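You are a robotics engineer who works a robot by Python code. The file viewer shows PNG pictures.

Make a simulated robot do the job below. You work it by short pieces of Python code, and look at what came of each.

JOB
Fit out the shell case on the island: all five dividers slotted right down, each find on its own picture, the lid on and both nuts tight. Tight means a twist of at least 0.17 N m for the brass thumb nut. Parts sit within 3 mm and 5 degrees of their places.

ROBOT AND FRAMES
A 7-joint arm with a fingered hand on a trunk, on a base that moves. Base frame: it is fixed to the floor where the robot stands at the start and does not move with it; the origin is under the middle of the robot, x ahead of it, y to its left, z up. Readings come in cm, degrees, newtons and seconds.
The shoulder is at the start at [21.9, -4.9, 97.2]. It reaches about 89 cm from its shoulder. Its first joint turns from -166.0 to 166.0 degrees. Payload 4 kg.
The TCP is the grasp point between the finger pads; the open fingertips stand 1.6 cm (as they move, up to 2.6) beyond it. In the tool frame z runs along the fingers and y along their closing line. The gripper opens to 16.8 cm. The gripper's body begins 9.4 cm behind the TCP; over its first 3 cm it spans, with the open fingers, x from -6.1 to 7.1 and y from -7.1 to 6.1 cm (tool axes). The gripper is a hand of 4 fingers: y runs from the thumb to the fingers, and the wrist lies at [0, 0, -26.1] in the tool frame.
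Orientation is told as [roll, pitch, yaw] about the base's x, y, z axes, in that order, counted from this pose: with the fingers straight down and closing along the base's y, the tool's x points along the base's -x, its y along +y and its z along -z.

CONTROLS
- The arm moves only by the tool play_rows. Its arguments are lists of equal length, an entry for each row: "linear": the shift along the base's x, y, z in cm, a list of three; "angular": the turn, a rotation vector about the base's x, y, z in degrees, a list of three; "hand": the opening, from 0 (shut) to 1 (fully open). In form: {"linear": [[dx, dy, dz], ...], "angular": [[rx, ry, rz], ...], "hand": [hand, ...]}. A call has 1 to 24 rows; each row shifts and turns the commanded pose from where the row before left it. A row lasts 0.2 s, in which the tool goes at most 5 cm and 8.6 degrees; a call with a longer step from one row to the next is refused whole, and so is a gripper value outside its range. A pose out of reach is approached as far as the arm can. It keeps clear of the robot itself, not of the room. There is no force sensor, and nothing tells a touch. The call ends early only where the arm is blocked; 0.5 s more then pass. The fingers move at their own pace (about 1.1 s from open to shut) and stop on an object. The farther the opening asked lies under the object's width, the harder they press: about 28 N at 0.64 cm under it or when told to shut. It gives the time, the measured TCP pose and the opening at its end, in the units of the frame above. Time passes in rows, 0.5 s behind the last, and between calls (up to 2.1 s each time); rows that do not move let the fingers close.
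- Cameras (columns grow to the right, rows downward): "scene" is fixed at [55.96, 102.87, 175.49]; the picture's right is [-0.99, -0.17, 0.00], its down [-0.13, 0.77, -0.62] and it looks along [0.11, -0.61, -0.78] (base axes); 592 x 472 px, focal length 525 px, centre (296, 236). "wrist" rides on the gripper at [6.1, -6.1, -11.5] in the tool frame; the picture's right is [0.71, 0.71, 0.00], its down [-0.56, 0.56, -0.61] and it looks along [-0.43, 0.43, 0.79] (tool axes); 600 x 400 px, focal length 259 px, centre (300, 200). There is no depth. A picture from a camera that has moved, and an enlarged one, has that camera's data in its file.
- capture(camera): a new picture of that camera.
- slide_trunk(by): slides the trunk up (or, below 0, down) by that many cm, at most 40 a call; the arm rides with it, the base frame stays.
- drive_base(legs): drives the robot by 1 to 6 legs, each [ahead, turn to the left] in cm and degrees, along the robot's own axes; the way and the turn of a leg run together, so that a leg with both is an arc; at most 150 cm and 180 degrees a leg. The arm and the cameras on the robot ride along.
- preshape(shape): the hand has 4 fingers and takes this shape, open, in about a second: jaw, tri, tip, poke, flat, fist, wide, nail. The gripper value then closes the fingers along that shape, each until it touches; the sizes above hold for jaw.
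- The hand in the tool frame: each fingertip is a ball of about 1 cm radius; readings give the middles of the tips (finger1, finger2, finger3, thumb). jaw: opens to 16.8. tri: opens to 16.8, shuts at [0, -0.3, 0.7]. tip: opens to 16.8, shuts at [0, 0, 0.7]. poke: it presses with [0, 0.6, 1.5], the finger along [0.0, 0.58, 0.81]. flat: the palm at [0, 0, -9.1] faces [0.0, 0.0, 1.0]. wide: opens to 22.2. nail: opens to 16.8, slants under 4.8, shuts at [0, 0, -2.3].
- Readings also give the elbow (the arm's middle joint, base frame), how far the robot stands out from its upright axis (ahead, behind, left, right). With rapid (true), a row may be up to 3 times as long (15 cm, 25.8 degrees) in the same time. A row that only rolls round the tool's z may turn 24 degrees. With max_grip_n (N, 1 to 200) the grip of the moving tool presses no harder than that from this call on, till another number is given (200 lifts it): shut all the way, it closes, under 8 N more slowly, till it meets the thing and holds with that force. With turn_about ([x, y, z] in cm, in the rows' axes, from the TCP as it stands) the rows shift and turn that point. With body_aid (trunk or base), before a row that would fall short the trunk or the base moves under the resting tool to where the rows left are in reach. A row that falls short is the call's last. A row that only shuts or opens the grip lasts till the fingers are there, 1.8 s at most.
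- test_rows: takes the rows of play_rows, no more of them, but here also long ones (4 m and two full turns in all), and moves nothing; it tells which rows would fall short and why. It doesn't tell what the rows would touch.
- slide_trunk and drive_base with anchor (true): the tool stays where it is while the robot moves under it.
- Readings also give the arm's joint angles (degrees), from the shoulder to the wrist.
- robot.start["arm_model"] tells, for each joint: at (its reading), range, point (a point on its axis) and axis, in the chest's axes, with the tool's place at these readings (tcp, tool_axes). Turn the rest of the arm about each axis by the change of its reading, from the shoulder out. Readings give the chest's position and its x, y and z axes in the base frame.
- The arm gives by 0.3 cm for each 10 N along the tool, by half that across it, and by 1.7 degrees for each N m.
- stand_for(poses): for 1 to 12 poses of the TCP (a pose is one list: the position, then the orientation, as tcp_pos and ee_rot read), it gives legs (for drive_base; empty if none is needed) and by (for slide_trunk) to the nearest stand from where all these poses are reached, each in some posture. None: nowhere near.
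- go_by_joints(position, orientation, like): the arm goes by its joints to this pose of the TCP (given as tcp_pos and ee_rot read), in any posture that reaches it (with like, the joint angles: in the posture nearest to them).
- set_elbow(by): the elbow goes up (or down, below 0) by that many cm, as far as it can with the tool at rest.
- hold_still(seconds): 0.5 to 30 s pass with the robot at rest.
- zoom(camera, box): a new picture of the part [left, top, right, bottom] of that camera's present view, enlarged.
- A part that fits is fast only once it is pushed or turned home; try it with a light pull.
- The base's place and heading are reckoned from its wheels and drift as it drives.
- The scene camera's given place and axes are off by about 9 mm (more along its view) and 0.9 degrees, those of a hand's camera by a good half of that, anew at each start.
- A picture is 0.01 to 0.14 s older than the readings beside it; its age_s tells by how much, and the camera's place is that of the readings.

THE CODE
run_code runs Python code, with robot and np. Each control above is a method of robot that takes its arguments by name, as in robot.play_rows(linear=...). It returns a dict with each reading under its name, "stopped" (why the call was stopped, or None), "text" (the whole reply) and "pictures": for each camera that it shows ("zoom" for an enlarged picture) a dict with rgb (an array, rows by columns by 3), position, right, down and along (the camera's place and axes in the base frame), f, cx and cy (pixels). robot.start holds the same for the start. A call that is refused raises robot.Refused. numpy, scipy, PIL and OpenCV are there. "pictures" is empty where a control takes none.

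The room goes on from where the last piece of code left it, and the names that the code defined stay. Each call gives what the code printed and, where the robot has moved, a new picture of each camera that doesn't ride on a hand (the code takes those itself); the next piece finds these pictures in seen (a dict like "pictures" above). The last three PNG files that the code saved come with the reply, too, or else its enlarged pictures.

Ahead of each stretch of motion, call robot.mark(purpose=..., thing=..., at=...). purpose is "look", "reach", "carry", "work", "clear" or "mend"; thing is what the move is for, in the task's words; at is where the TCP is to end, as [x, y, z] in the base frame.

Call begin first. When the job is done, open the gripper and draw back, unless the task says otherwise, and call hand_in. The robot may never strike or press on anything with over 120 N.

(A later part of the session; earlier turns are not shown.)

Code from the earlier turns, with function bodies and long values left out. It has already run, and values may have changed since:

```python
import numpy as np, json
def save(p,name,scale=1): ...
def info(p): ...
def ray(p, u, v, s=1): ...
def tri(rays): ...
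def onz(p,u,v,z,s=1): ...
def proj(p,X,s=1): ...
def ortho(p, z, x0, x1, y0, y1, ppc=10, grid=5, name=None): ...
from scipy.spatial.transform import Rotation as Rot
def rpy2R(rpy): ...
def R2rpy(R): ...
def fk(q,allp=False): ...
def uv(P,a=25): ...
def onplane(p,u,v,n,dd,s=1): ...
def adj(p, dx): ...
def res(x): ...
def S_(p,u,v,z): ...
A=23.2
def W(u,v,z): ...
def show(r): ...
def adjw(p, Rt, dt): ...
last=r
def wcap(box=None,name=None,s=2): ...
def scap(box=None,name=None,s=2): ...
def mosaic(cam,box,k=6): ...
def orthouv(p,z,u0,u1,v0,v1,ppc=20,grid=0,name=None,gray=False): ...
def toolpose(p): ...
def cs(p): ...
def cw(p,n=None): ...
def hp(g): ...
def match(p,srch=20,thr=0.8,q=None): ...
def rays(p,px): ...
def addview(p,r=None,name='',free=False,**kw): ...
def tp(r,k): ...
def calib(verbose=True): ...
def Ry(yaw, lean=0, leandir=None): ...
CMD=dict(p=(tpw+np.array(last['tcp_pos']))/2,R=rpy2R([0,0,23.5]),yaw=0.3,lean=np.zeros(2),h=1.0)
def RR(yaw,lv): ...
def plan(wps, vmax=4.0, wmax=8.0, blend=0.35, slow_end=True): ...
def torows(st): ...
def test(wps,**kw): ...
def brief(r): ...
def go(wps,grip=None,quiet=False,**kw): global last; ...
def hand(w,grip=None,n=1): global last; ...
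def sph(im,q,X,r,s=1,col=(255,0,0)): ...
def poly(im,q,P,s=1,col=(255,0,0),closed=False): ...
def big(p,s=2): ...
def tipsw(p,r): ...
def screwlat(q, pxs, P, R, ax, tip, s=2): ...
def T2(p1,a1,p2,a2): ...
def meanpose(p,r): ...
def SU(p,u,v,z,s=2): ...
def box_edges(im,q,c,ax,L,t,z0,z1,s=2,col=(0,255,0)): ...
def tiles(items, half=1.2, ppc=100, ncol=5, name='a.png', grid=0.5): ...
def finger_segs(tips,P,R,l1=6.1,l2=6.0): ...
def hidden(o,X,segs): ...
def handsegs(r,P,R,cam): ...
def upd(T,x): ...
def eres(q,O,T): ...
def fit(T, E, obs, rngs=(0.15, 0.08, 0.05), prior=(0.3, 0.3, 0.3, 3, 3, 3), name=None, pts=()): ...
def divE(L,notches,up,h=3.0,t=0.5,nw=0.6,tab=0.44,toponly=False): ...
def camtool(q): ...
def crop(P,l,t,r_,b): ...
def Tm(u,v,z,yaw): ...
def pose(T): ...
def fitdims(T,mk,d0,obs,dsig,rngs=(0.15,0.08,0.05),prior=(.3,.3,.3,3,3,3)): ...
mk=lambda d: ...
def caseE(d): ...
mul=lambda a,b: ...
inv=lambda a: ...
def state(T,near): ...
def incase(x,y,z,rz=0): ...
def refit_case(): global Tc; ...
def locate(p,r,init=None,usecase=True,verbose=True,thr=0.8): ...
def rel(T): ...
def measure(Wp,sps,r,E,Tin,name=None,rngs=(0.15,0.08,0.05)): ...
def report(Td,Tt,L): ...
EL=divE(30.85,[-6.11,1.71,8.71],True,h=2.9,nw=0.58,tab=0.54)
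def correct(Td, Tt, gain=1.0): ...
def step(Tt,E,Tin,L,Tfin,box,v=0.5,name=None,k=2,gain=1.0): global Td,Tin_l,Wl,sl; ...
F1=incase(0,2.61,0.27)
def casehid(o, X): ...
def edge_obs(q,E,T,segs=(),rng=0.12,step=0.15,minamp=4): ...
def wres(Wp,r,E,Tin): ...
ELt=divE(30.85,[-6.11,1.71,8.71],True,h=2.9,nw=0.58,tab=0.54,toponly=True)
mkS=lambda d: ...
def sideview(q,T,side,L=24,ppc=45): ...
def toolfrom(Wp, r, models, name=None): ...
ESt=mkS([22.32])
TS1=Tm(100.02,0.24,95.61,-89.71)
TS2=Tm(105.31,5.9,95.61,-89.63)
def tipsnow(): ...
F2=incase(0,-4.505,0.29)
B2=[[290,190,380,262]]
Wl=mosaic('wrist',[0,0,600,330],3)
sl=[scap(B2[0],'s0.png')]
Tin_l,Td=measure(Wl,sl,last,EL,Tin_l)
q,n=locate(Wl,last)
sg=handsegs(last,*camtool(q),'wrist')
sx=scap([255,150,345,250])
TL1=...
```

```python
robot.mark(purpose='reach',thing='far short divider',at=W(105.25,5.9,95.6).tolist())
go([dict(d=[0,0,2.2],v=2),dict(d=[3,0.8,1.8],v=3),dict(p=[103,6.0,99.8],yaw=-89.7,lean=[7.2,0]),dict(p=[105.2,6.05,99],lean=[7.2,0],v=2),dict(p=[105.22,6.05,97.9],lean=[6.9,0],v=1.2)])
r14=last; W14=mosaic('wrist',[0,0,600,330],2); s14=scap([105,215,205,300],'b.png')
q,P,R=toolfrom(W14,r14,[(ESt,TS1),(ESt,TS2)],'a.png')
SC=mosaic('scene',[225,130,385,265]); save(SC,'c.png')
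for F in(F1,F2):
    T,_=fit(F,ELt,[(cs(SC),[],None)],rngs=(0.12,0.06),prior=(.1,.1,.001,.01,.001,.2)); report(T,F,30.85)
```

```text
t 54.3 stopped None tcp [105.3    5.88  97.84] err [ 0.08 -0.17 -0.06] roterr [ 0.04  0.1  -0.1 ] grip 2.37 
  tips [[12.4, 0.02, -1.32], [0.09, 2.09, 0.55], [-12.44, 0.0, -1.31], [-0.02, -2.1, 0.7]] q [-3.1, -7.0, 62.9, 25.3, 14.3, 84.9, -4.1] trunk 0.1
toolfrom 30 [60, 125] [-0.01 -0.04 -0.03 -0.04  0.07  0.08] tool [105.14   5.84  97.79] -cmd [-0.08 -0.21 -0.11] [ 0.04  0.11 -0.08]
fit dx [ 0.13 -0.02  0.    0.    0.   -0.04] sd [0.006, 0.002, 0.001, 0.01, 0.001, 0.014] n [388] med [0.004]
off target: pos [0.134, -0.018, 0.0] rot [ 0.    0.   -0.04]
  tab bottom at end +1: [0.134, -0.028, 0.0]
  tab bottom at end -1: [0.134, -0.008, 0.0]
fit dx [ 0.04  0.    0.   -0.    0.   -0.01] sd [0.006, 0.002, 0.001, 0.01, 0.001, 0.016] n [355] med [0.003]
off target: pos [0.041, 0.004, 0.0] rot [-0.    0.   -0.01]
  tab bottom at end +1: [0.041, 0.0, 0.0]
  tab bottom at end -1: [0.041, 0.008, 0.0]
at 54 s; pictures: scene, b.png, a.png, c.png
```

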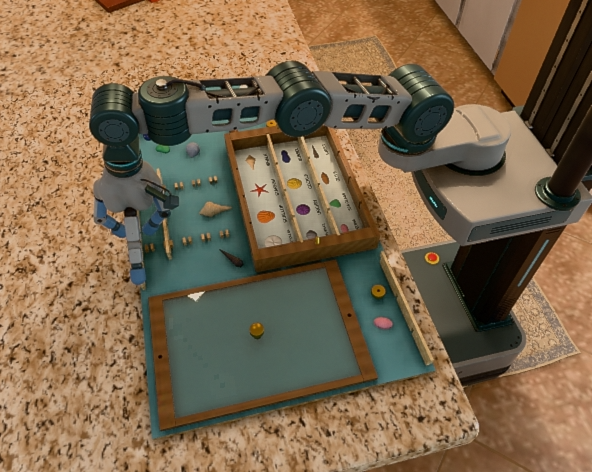

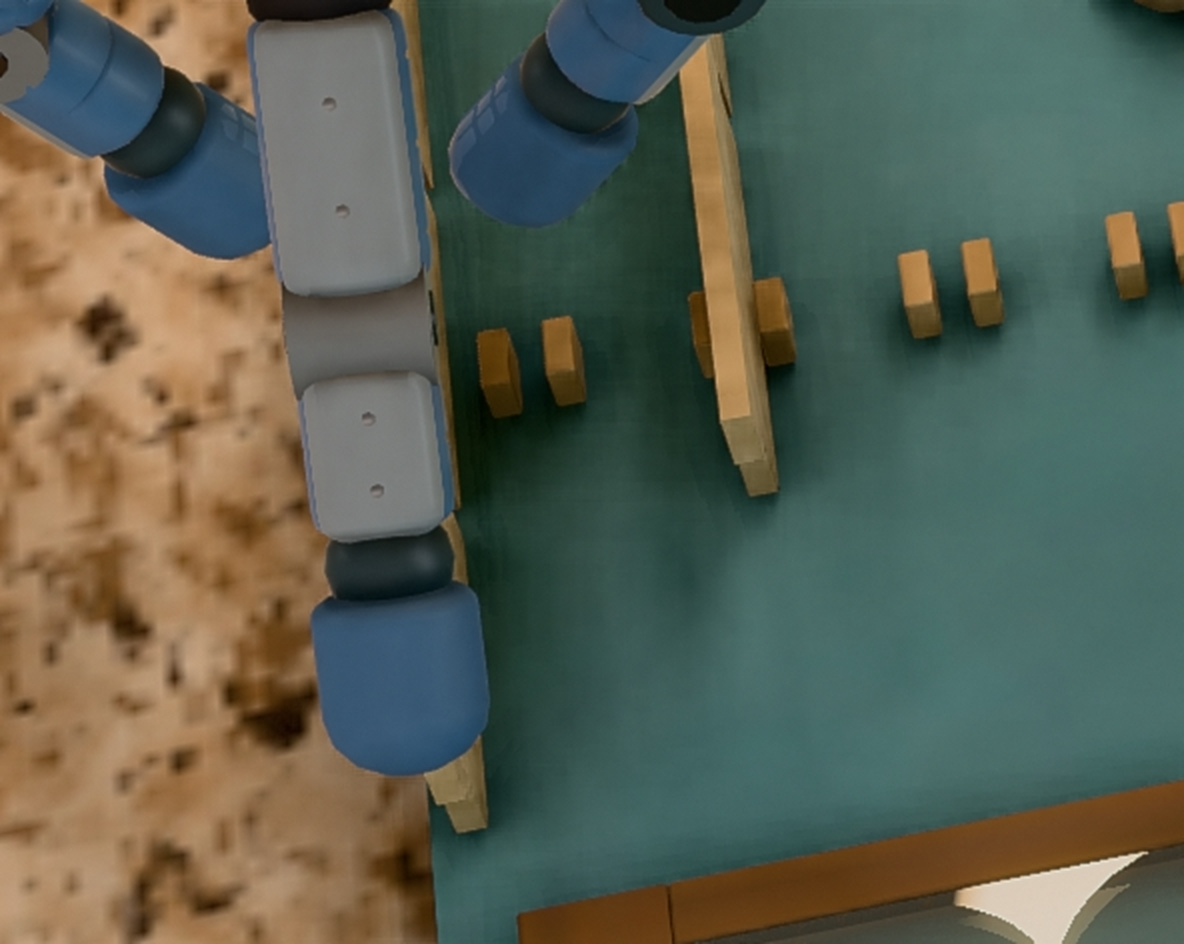

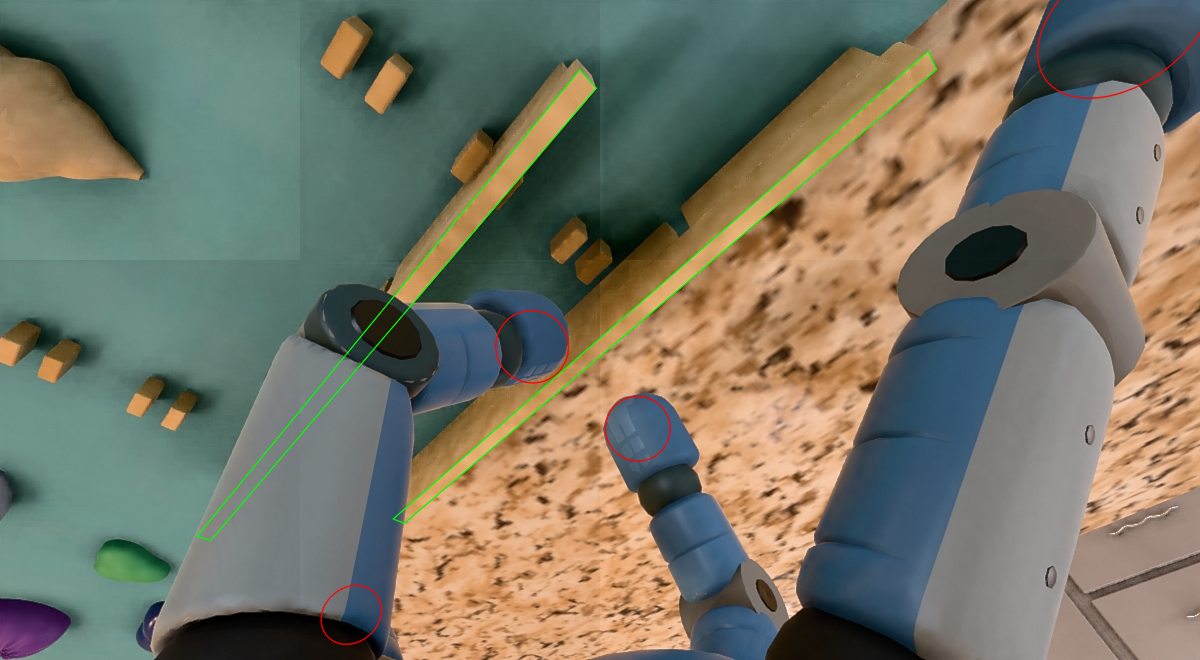

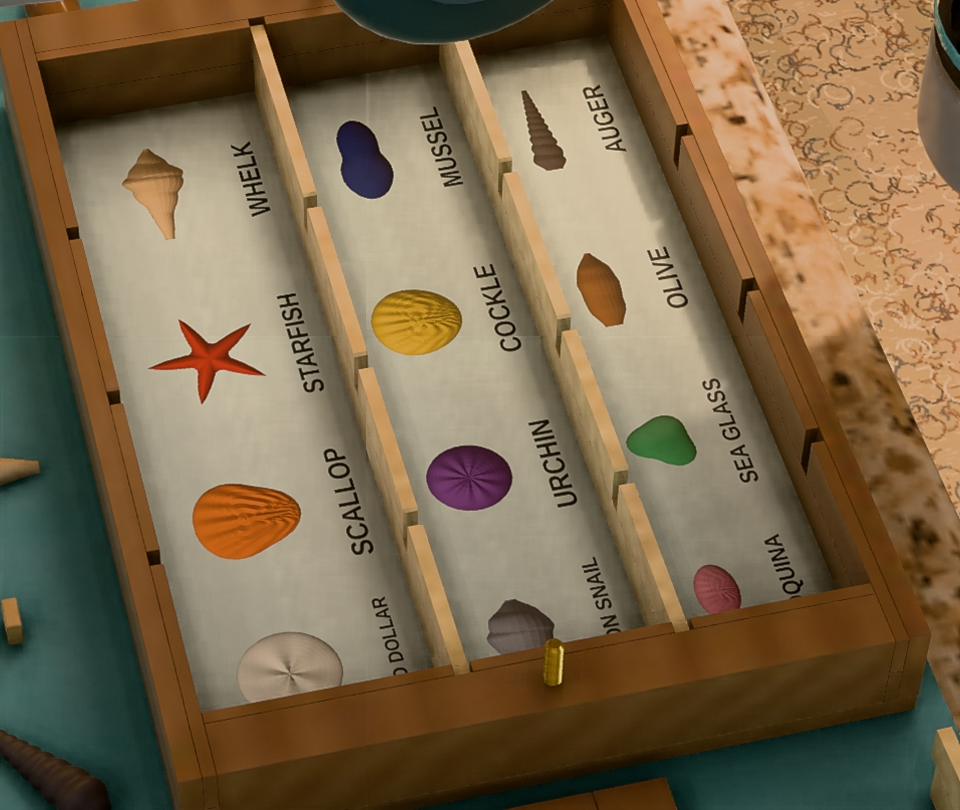

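```python
go([dict(d=[0.07,0.04,-2.2],lean=[6.8,0],v=1.2)],quiet=True)
hand(0)
robot.mark(purpose='carry',thing='far short divider',at=W(73,-6,96.3).tolist())
go([dict(d=[-0.05,0,1.2],v=0.8)])
ES=divE(22.32,[-2.61,4.505],False,h=2.88,nw=.6,tab=.47)
r15=last; W15=mosaic('wrist',[0,0,600,330],2); s15=scap([105,215,205,300])
q,P,R=toolfrom(W15,r15,[(ESt,TS1)])
T0=(Rot.from_euler('x',4,degrees=True).as_matrix(),np.array([0,0.03,-0.1]))
Tin,Os=fit(T0,ES,[(q,handsegs(r15,P,R,'wrist'),(R,P)),(cs(s15),handsegs(r15,P,R,'scene'),(R,P))],rngs=(0.25,0.15,0.1,0.05),name='f')
print(Tin[1],np.degrees(Rot.from_matrix(Tin[0]).as_rotvec()),pose(mul((R,P),Tin)))
```

```text
t 56.5 stopped None tcp [105.29   5.94  95.76] err [-0.   -0.15  0.06] roterr [ 0.04 -0.1  -0.1 ] grip 0.35 
  tips [[12.05, -0.07, -1.06], [0.01, 0.96, 0.53], [-12.12, 0.0, -1.01], [0.05, -0.78, 0.47]] q [4.4, -16.8, 66.0, 23.3, 14.3, 83.8, -1.7] trunk 0.1
t 57.5 stopped None tcp [105.21   5.89  96.9 ] err [-0.03 -0.2   0.  ] roterr [ 0.04 -0.1  -0.1 ] grip 0.36 
  tips [[11.77, 0.09, -0.66], [0.01, 0.96, 0.53], [-11.69, 0.01, -0.73], [0.05, -0.78, 0.47]] q [-0.1, -10.9, 64.3, 24.3, 14.5, 84.5, -3.2] trunk 0.1
toolfrom 7 [70] [ 0.05 -0.06 -0.01  0.    0.05 -0.01] tool [105.25   5.94  96.88] -cmd [ 0.01 -0.15 -0.02] [-0.03 -0.04 -0.11]
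fit dx [-0.09  0.16  0.25  0.3   1.55 -0.68] sd [0.028, 0.068, 0.106, 0.323, 0.64, 0.404] n [202, 0] med [0.012, None]
[-0.09  0.17  0.16] [ 4.3   1.57 -0.62] pos [105.444, 5.853, 96.742] yaw -89.07 x-slope 1.44 y-slope 2.55
at 58 s; pictures: scene, f0.png, f1.png
```

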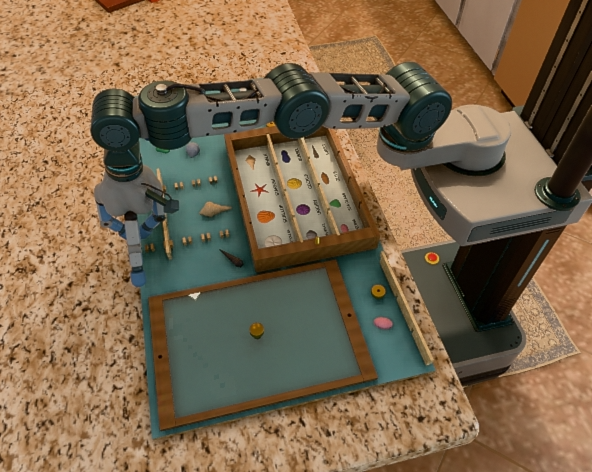

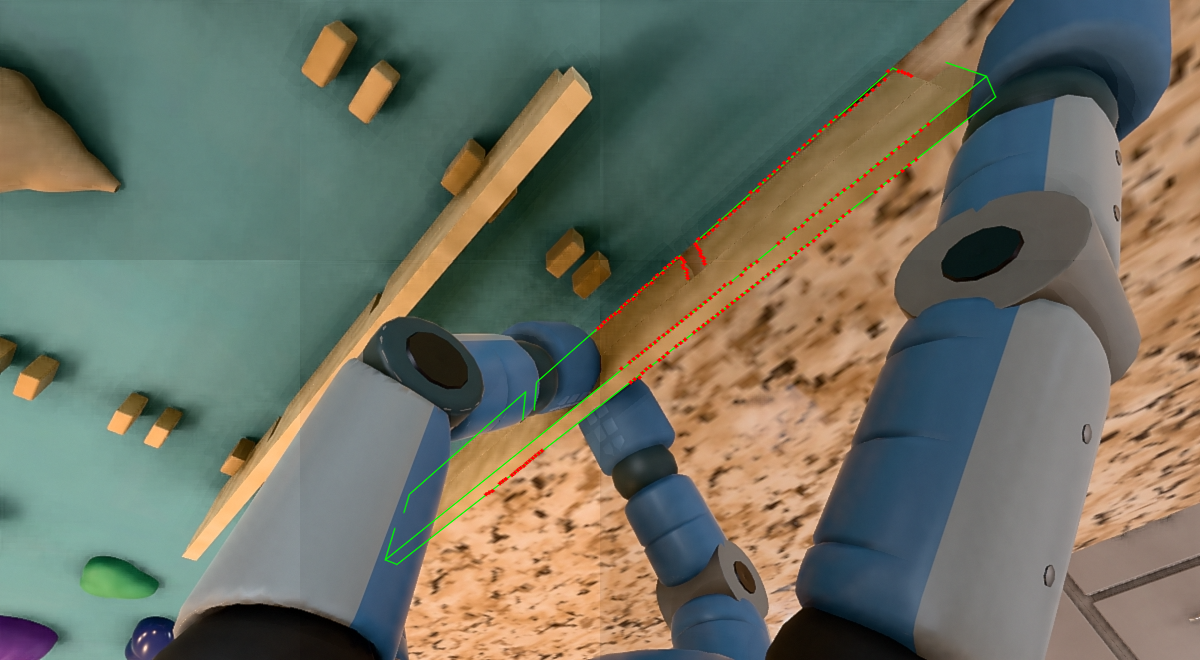

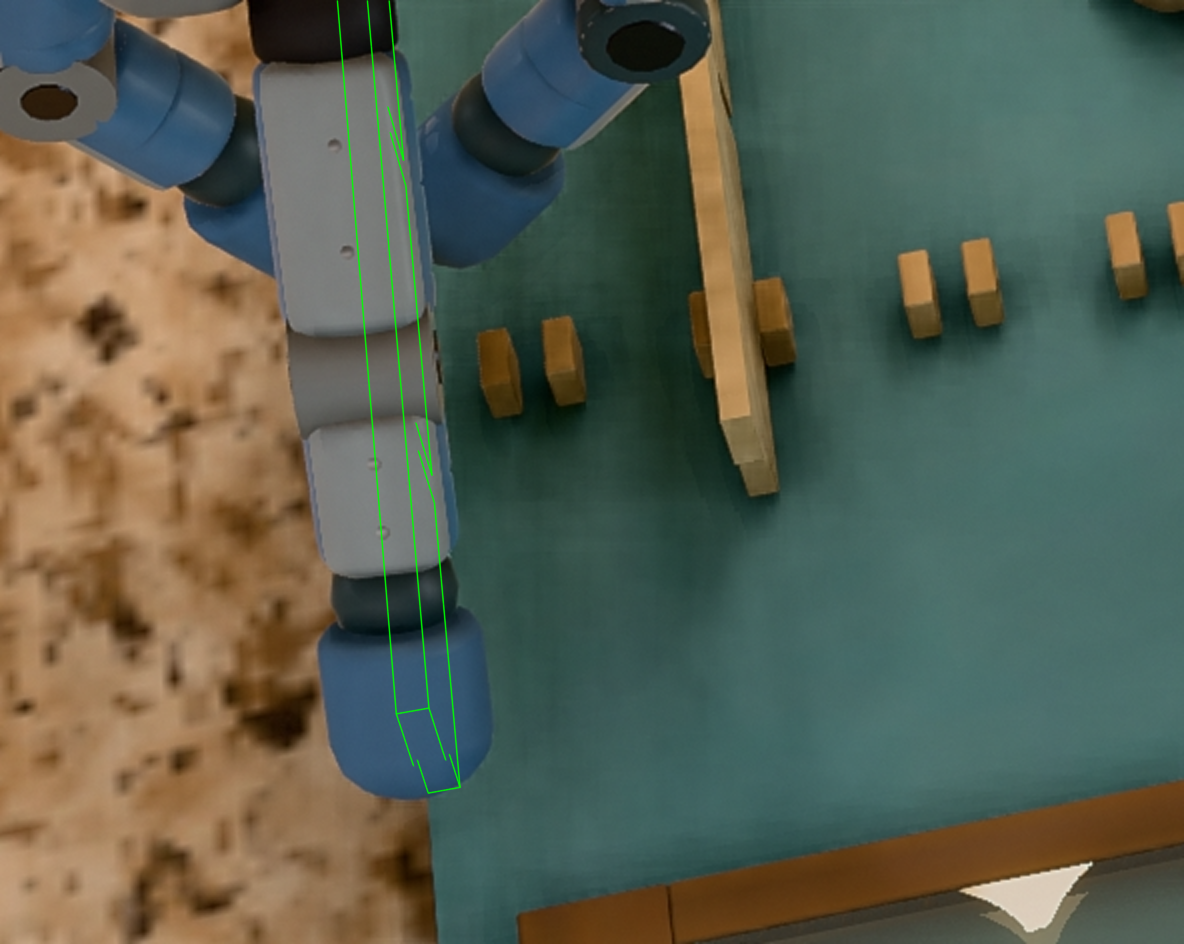

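```python
Tin=(Rot.from_euler('x',3.5,degrees=True).as_matrix(),np.array([-0.03,0.06,-0.03]))
XS=-6.105; F3=incase(XS,0,0.31,-90)
tg=state(mul(incase(XS,0,-3.4,-90),inv(Tin)),0); print(tg)
robot.mark(purpose='carry',thing='far short divider',at=W(*(tg['p']-[0,0,3.7])).tolist())
go([dict(d=[-0.3,0,2.6],lean=[7.5,0],v=2),dict(p=[101,4.5,101.5],yaw=-82,lean=[6,0],v=3),dict(p=[75,tg['p'][1],101.8],yaw=-4,lean=tg['lean']),dict(p=tg['p']+[0,0,0.9],yaw=tg['yaw'],v=2),dict(p=tg['p'],v=0.8)])
B3=[[228,140,298,196],[292,130,362,186]]
Wl=mosaic('wrist',[0,0,600,330],3); sl=[scap(b) for b in B3]
Tin,Td=measure(Wl,sl,last,ES,Tin,'f',rngs=(0.25,0.15,0.1,0.05)); report(Td,F3,22.32)
```

```text
{'p': array([ 72.98,  -6.08, 100.06]), 'yaw': np.float64(0.2851600305008901), 'lean': array([-0.03,  3.53])}
t 61.2 stopped None tcp [73.1  -6.29 99.96] err [ 0.12 -0.21 -0.1 ] roterr [ 0.07 -0.11  0.01] grip 0.36 
  tips [[11.77, 0.09, -0.66], [0.01, 0.96, 0.53], [-11.69, 0.01, -0.73], [0.05, -0.78, 0.47]] q [59.0, -73.4, 5.1, 112.7, -7.1, 60.9, -69.2] trunk 0.1
locate 55 272 [ 0.05  0.13 -0.06  0.01 -0.05  0.09] sd [0.012, 0.007, 0.008, 0.022, 0.031, 0.016]
fit dx [-0.03 -0.   -0.01 -1.38  0.58  0.05] sd [0.003, 0.006, 0.005, 0.124, 0.046, 0.043] n [216, 215, 179] med [0.002, 0.004, 0.004]
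in hand [-0.06  0.06 -0.04] [2.12 0.58 0.07] | tool [72.99 -6.1  99.98] -cmd [ 0.   -0.02 -0.08] [ 0.05 -0.22  0.01]
off target: pos [-0.031, -0.028, -3.64] rot [-1.43  0.36  0.04]
  tab bottom at end +1: [-0.022, 0.014, -3.711]
  tab bottom at end -1: [-0.021, 0.002, -3.57]
at 61 s; pictures: scene, f0.png, f1.png, f2.png
```

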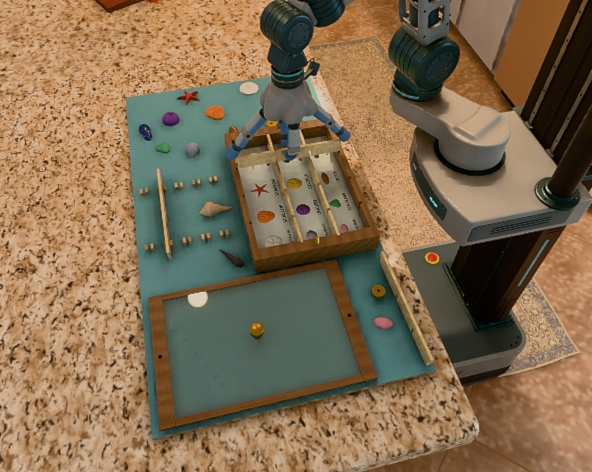

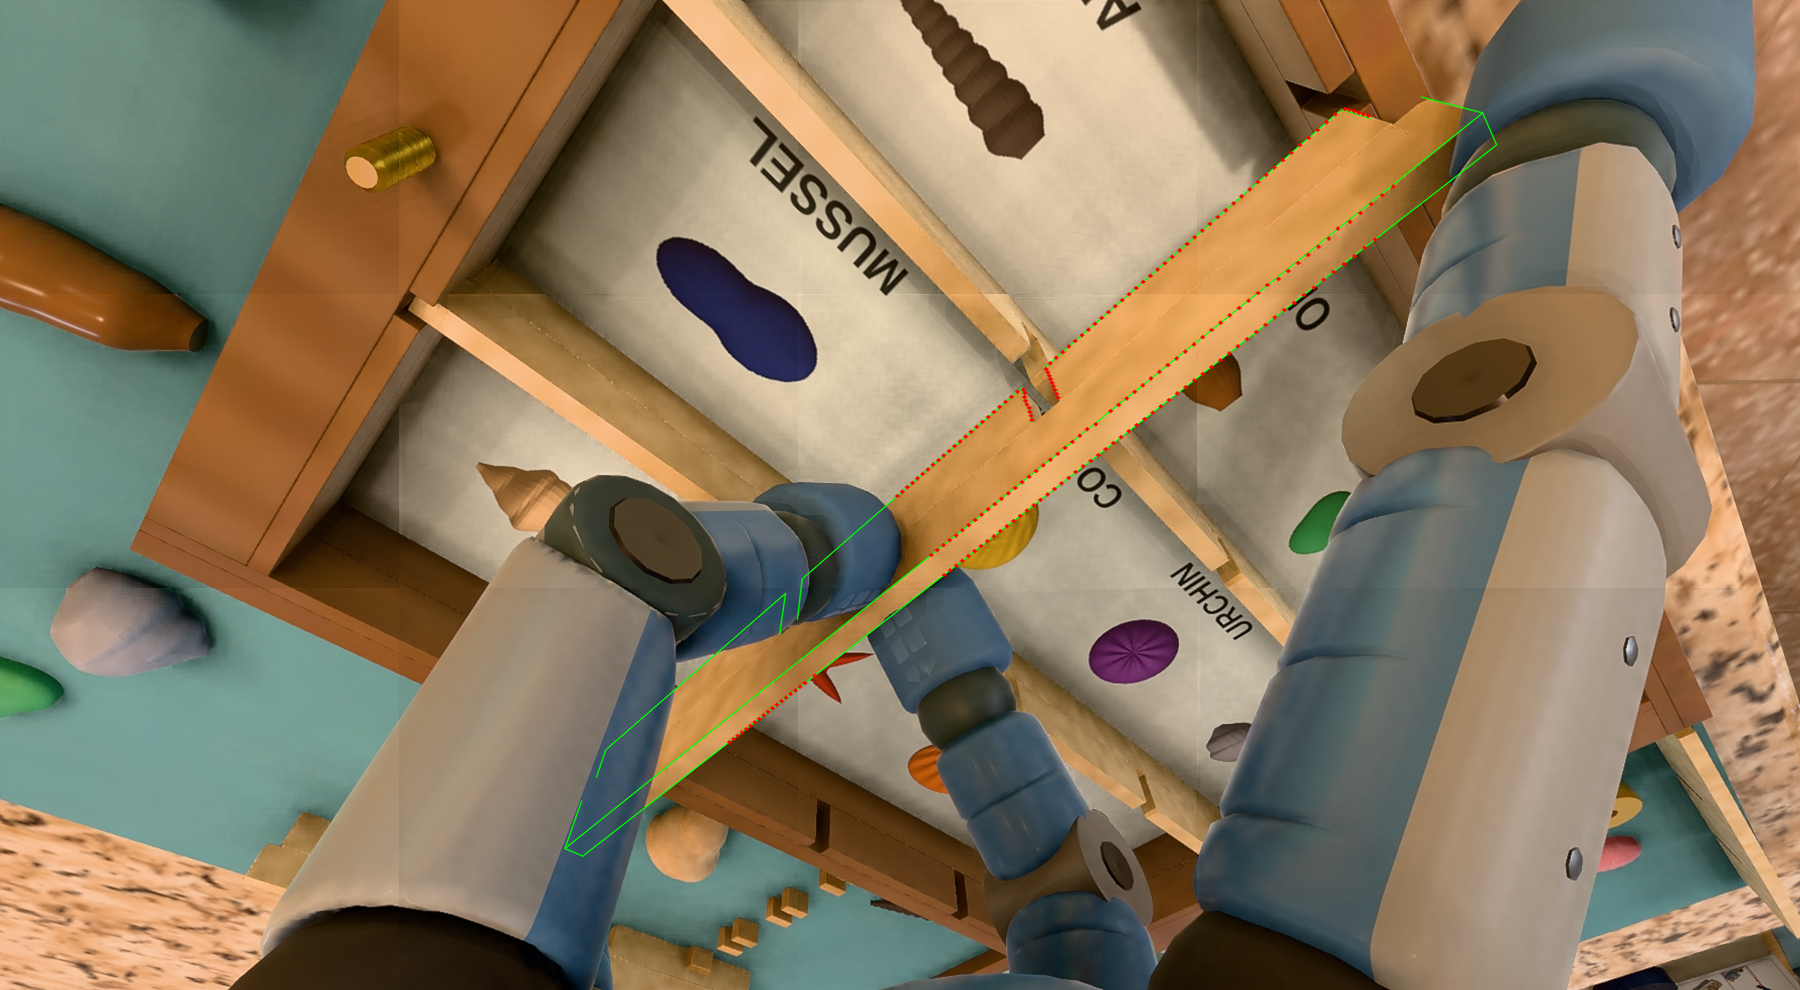

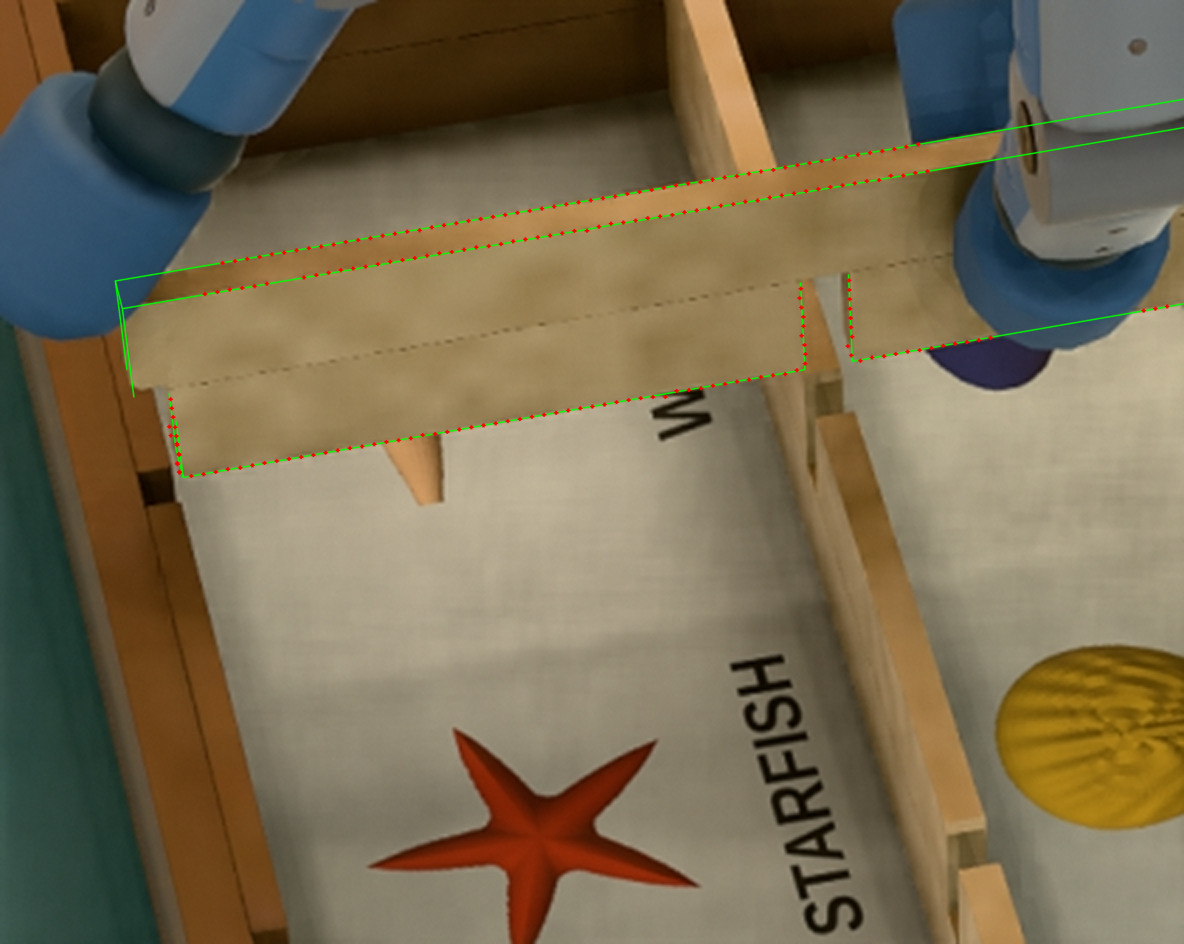

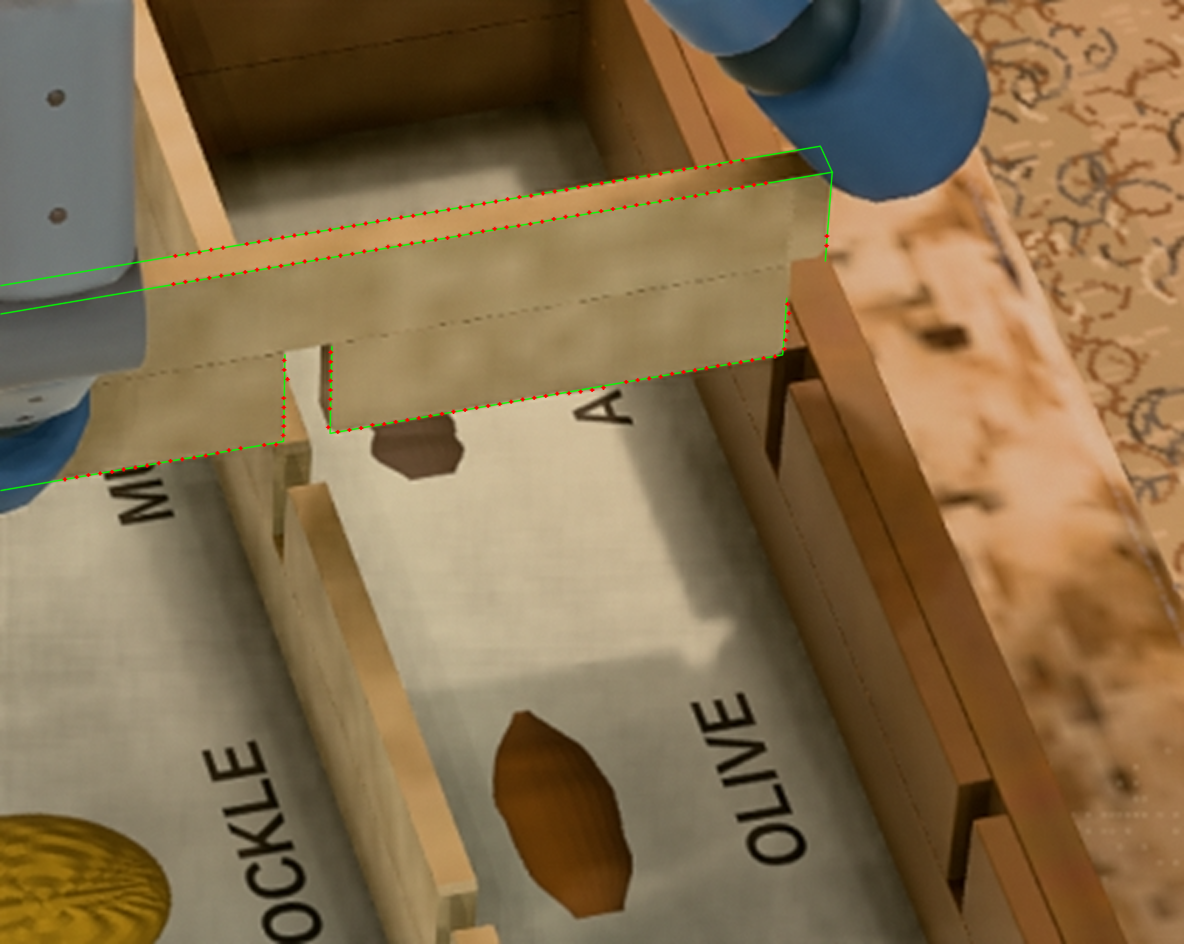

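```python
q,n=locate(Wl,last); P,R=camtool(q); sg=handsegs(last,P,R,'wrist')+[(P+R@[-11,0,1.4],P+R@[11,0,1.4],1.55)]
ELt=divE(30.85,[-6.11,1.71,8.71],True,h=2.9,nw=0.6,tab=0.47,toponly=True)
for F in(F1,F2):
    T,d=fitdims(F,lambda d: divE(30.85,[-6.11,1.71,8.71],True,nw=d[0],toponly=True),np.array([.6]),[(cs(SC),[],None),(q,sg,None)],np.array([.03]),rngs=(0.12,0.08,0.05),prior=(.2,.1,.1,.3,.05,.2)); report(T,F,30.85)
tiles([(cs(SC),96.70-.33,*uv(incase(x,y,0)[1],A)[:2]) for y in(2.61,-4.505) for x in(-6.105,1.708,8.719)]+[(q,96.70-.33,*uv(incase(x,y,0)[1],A)[:2]) for y in(2.61,-4.505) for x in(-6.105,1.708,8.719)],half=0.9,ncol=6,grid=0.3)
```

```text
locate 55 272 [ 0.05  0.13 -0.06  0.01 -0.05  0.09] sd [0.012, 0.007, 0.008, 0.022, 0.031, 0.016]
dims [0.574] sd [0.006, 0.002, 0.004, 0.296, 0.023, 0.011, 0.011] med 0.0014428625859288944
off target: pos [0.124, -0.021, 0.013] rot [-0.04  0.02 -0.04]
  tab bottom at end +1: [0.125, -0.029, 0.008]
  tab bottom at end -1: [0.125, -0.01, 0.018]
dims [0.574] sd [0.006, 0.002, 0.006, 0.302, 0.037, 0.014, 0.011] med 0.0011696802008258071
off target: pos [0.049, 0.006, -0.008] rot [-0.05  0.03 -0.01]
  tab bottom at end +1: [0.049, 0.005, -0.015]
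  tab bottom at end -1: [0.049, 0.009, -0.001]
at 61 s; pictures: a.png
```

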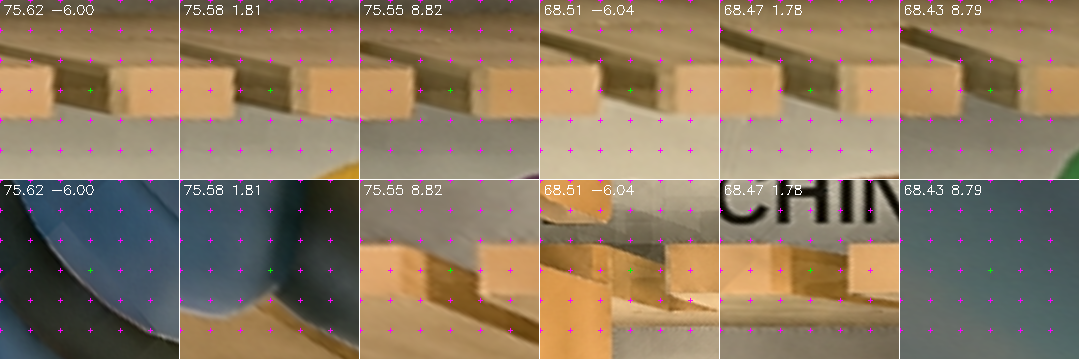

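```python
s1=correct(Td,incase(XS,0,-3.15,-90)); s2=correct(Td,incase(XS,0,-1.6,-90))
go([dict(s1,t=1),dict(s2,v=0.5)])
Wl=mosaic('wrist',[0,0,600,330],2); sl=[scap(b,'s%d.png'%i) for i,b in enumerate(B3)]
Tin_l,Td=measure(Wl,sl,last,ES,Tin); report(Td,F3,22.32)
```

```text
t 62.6 stopped None tcp [73.15 -6.15 98.31] err [ 0.2  -0.11 -0.02] roterr [ 0.    0.05 -0.13] grip 0.36 
  tips [[11.77, 0.09, -0.66], [0.01, 0.96, 0.53], [-11.69, 0.01, -0.73], [0.05, -0.78, 0.47]] q [58.2, -74.7, 6.5, 114.6, -3.5, 57.9, -70.4] trunk 0.1
locate 68 258 [-0.04  0.03  0.03  0.    0.05  0.07] sd [0.006, 0.007, 0.008, 0.023, 0.013, 0.012]
fit dx [ 0.02 -0.01 -0.02 -0.04  0.01 -0.01] sd [0.004, 0.006, 0.005, 0.121, 0.048, 0.043] n [214, 188, 174] med [0.003, 0.005, 0.004]
in hand [-0.04  0.05 -0.06] [2.08 0.6  0.06] | tool [73.03 -6.05 98.2 ] -cmd [ 0.08 -0.   -0.14] [-0.07  0.04 -0.11]
off target: pos [-0.053, 0.016, -1.878] rot [0.09 0.27 0.12]
  tab bottom at end +1: [-0.046, 0.037, -1.931]
  tab bottom at end -1: [-0.046, -0.01, -1.825]
at 63 s; pictures: scene, s0.png, s1.png
```

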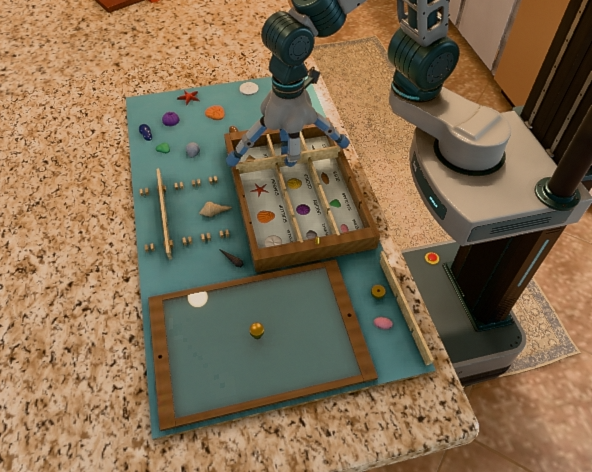

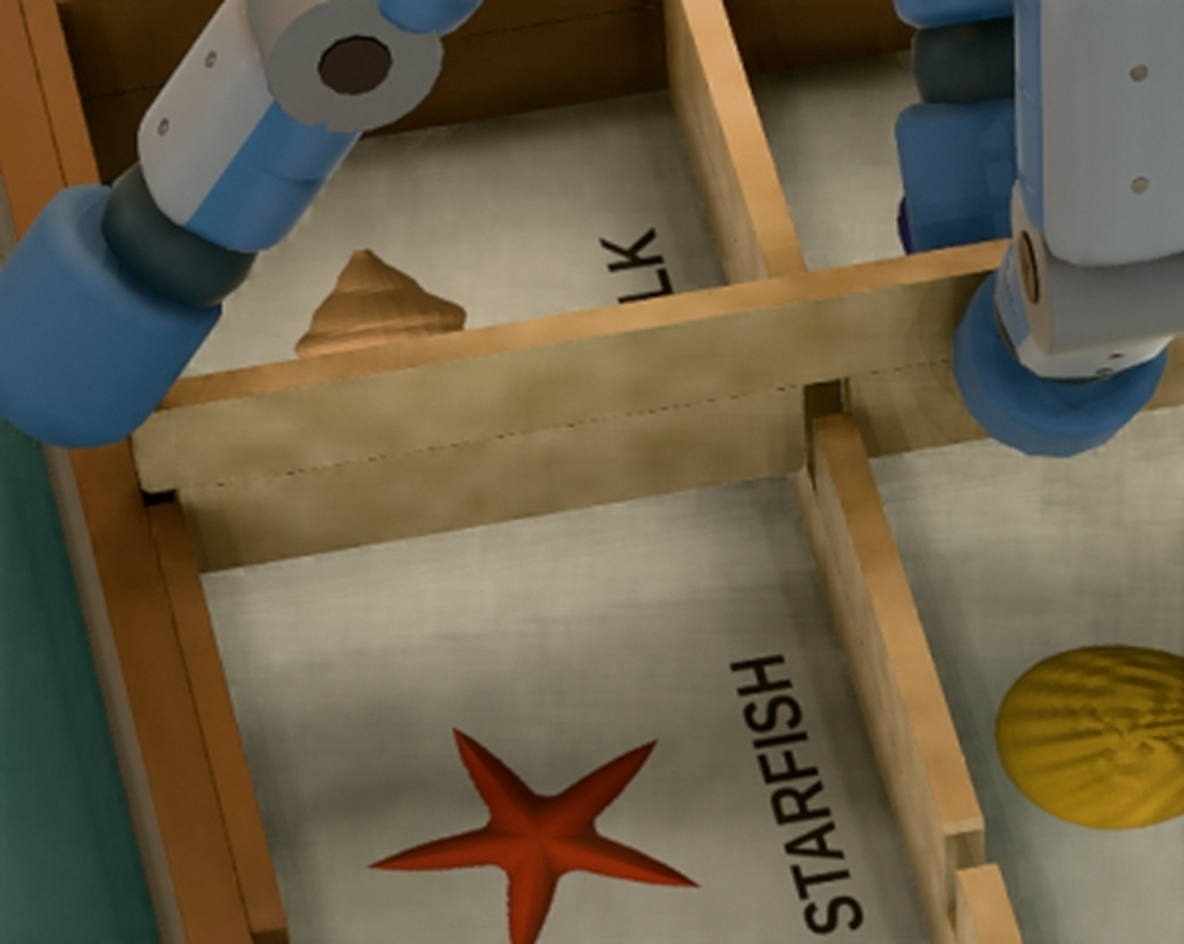

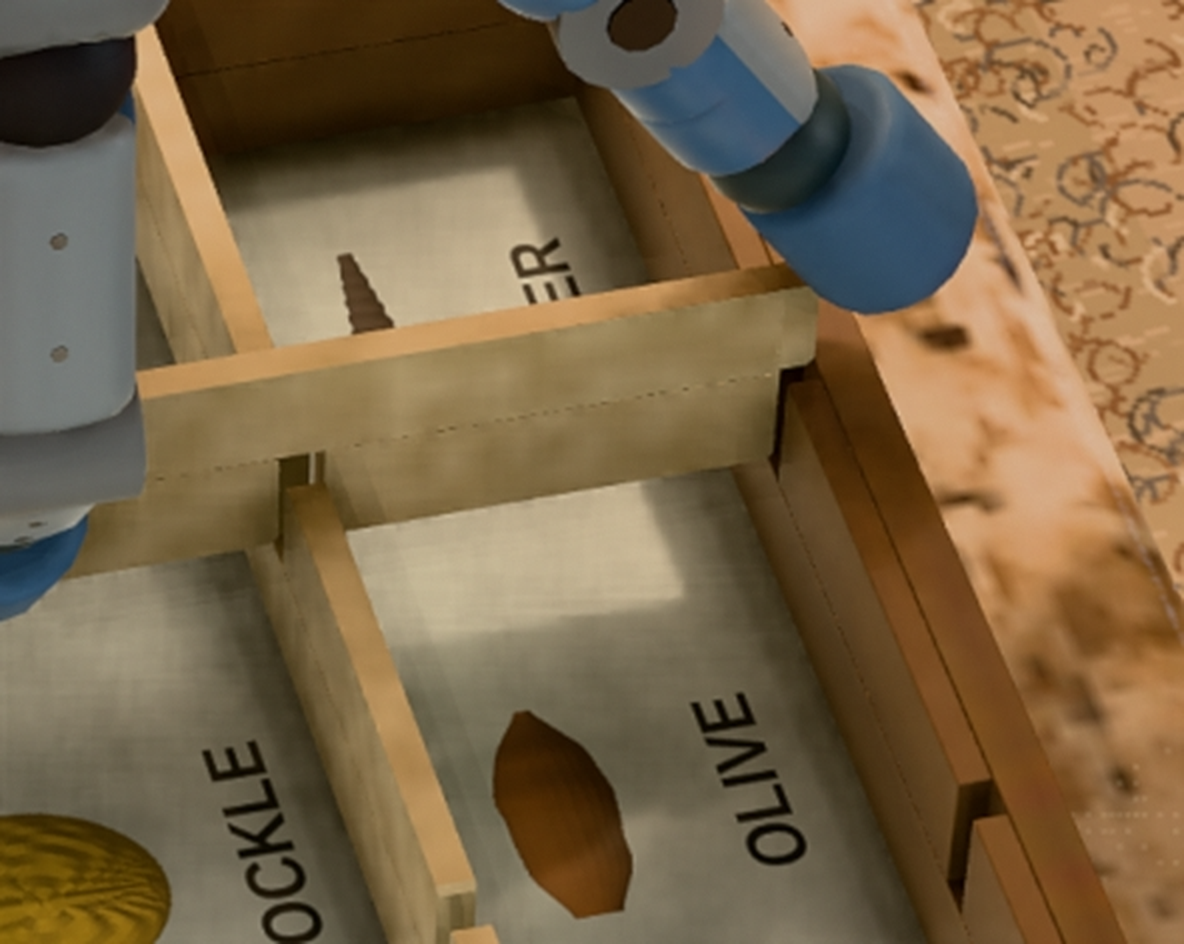

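```python
go([dict(d=[-0.04,-0.015,-0.1],t=1),dict(d=[0,0,-0.75],v=0.3)])
Wl=mosaic('wrist',[0,0,600,330],2); sl=[scap(b,'s%d.png'%i) for i,b in enumerate(B3)]
Tin_l,Td=measure(Wl,sl,last,ES,Tin_l); report(Td,F3,22.32)
```

```text
t 63.9 stopped None tcp [73.24 -6.19 97.57] err [ 0.33 -0.13  0.09] roterr [ 0.    0.35 -0.13] grip 0.35 
  tips [[11.84, 0.03, -0.76], [0.01, 0.96, 0.53], [-11.41, -0.06, -0.56], [0.05, -0.78, 0.47]] q [58.2, -74.4, 7.3, 115.0, -3.7, 57.1, -70.6] trunk 0.1
locate 73 233 [ 0.01  0.08 -0.08 -0.07 -0.04  0.  ] sd [0.007, 0.008, 0.008, 0.025, 0.017, 0.015]
fit dx [-0.03  0.01  0.    0.07  1.72 -0.1 ] sd [0.004, 0.006, 0.005, 0.123, 0.048, 0.043] n [204, 180, 163] med [0.003, 0.004, 0.003]
in hand [-0.07  0.05 -0.06] [ 2.15  2.31 -0.01] | tool [73.01 -6.12 97.56] -cmd [ 0.1  -0.06  0.07] [-0.06  0.39 -0.07]
off target: pos [-0.06, -0.054, -1.235] rot [ 0.14  2.34 -0.02]
  tab bottom at end +1: [-0.01, -0.061, -1.692]
  tab bottom at end -1: [0.008, -0.054, -0.779]
at 64 s; pictures: scene, s0.png, s1.png
```

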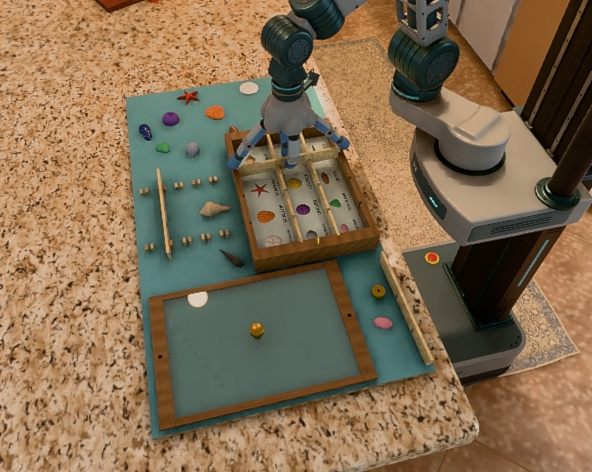

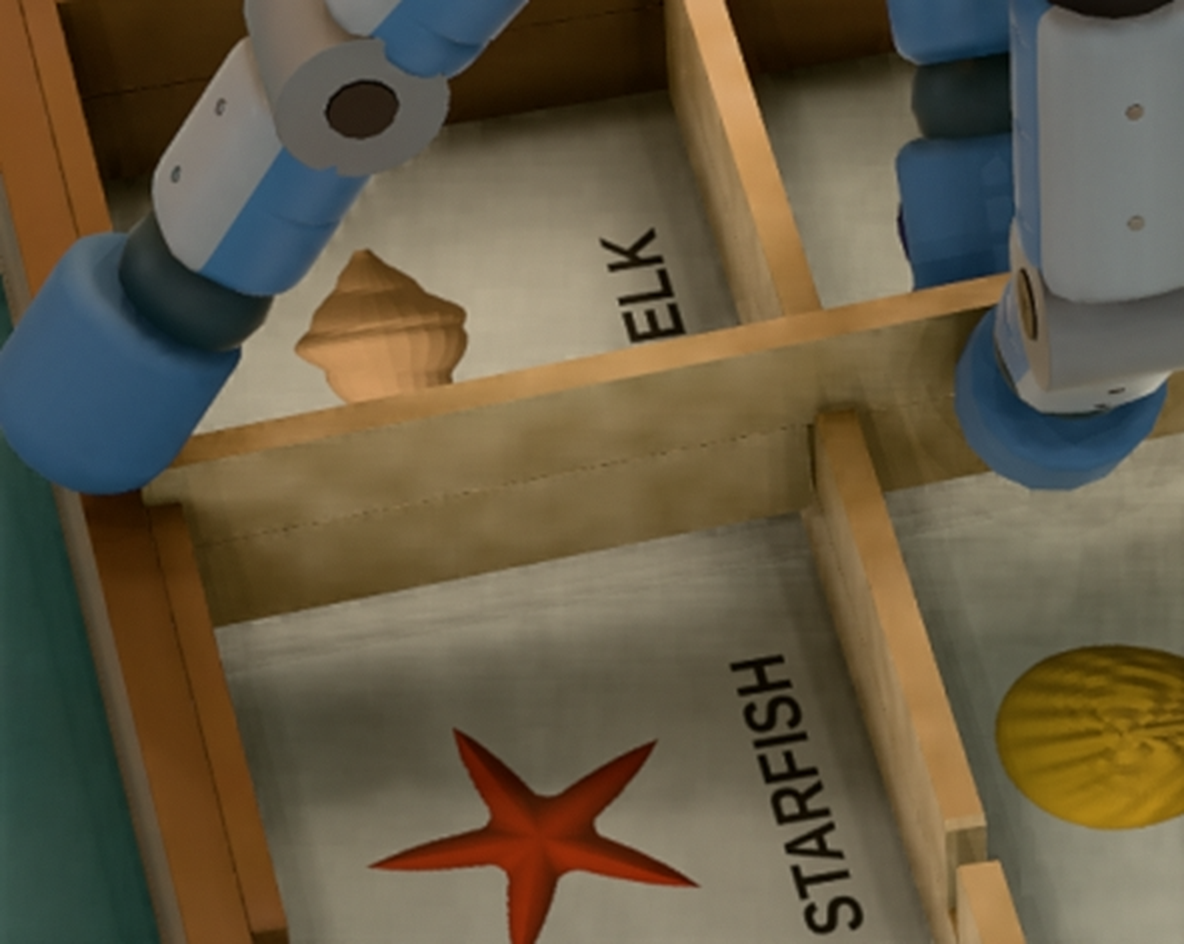

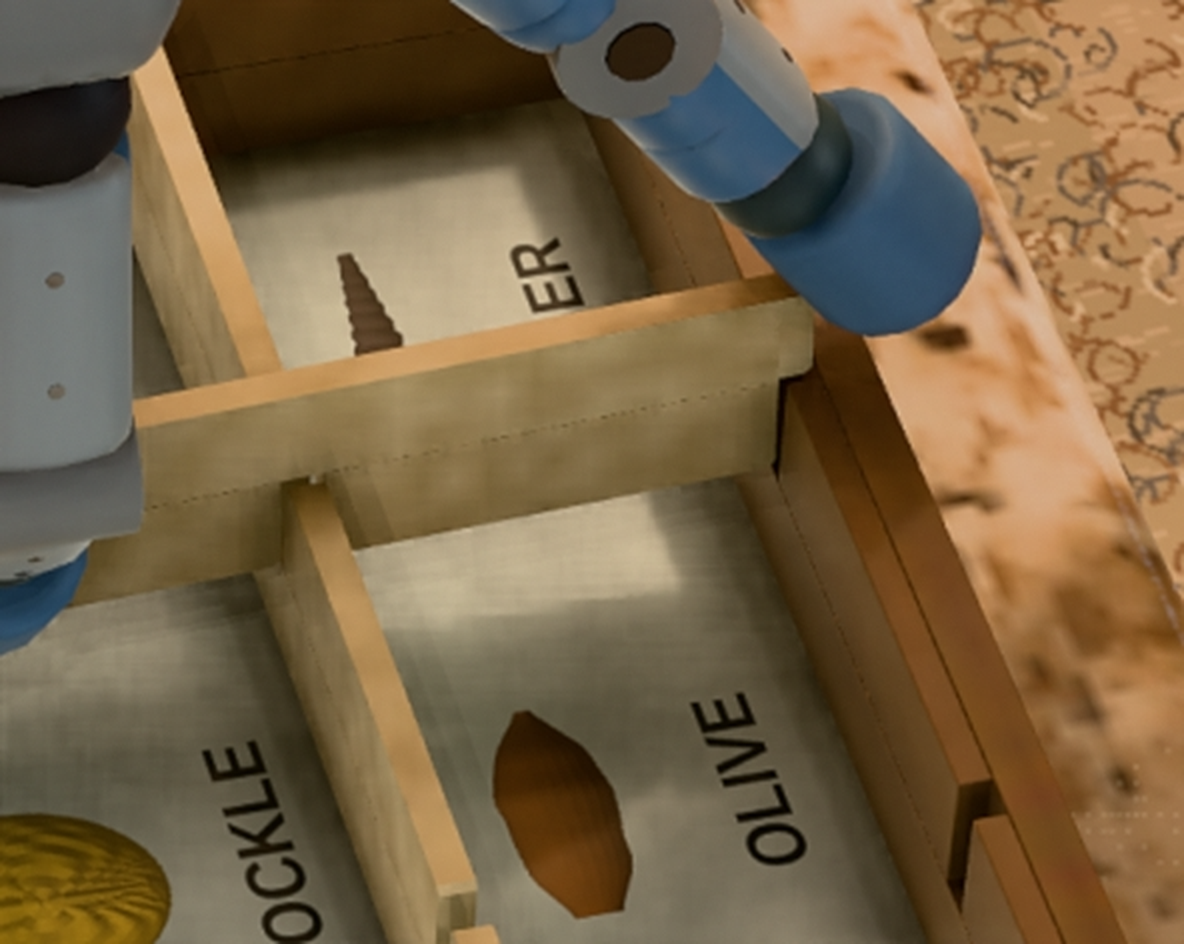

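```python
robot.mark(purpose='mend',thing='far short divider',at=(CMD['p']).tolist())
go([dict(d=[0,0.08,0.12],yaw=CMD['yaw']-0.2,t=1),dict(d=[0,0.0,-0.12],t=1)])
Wl=mosaic('wrist',[0,0,600,330],2); sl=[scap(b,'s%d.png'%i) for i,b in enumerate(B3)]
Tin_l,Td=measure(Wl,sl,last,ES,Tin_l,rngs=(0.25,0.15,0.08,0.05)); report(Td,F3,22.32)
```

```text
t 64.5 stopped None tcp [72.93 -6.11 97.6 ] err [ 0.02 -0.13  0.12] roterr [0.   0.24 0.07] grip 0.37 
  tips [[11.84, 0.03, -0.76], [0.01, 0.96, 0.53], [-11.27, 0.02, -0.36], [0.05, -0.78, 0.47]] q [58.2, -74.6, 7.2, 115.3, -3.5, 56.8, -70.6] trunk 0.1
locate 74 232 [-0.06  0.   -0.12  0.08  0.03 -0.02] sd [0.006, 0.008, 0.008, 0.026, 0.016, 0.014]
fit dx [-0.02 -0.    0.01  0.01  0.59 -0.02] sd [0.004, 0.006, 0.005, 0.123, 0.049, 0.043] n [200, 180, 162] med [0.003, 0.004, 0.004]
in hand [-0.08  0.05 -0.05] [ 2.17  2.9  -0.02] | tool [73.   -6.11 97.48] -cmd [ 0.08 -0.13  0.  ] [-0.06  0.23  0.13]
off target: pos [-0.064, -0.047, -1.151] rot [ 0.16  2.78 -0.05]
  tab bottom at end +1: [-0.007, -0.059, -1.694]
  tab bottom at end -1: [0.02, -0.043, -0.612]
at 65 s; pictures: scene, s0.png, s1.png
```

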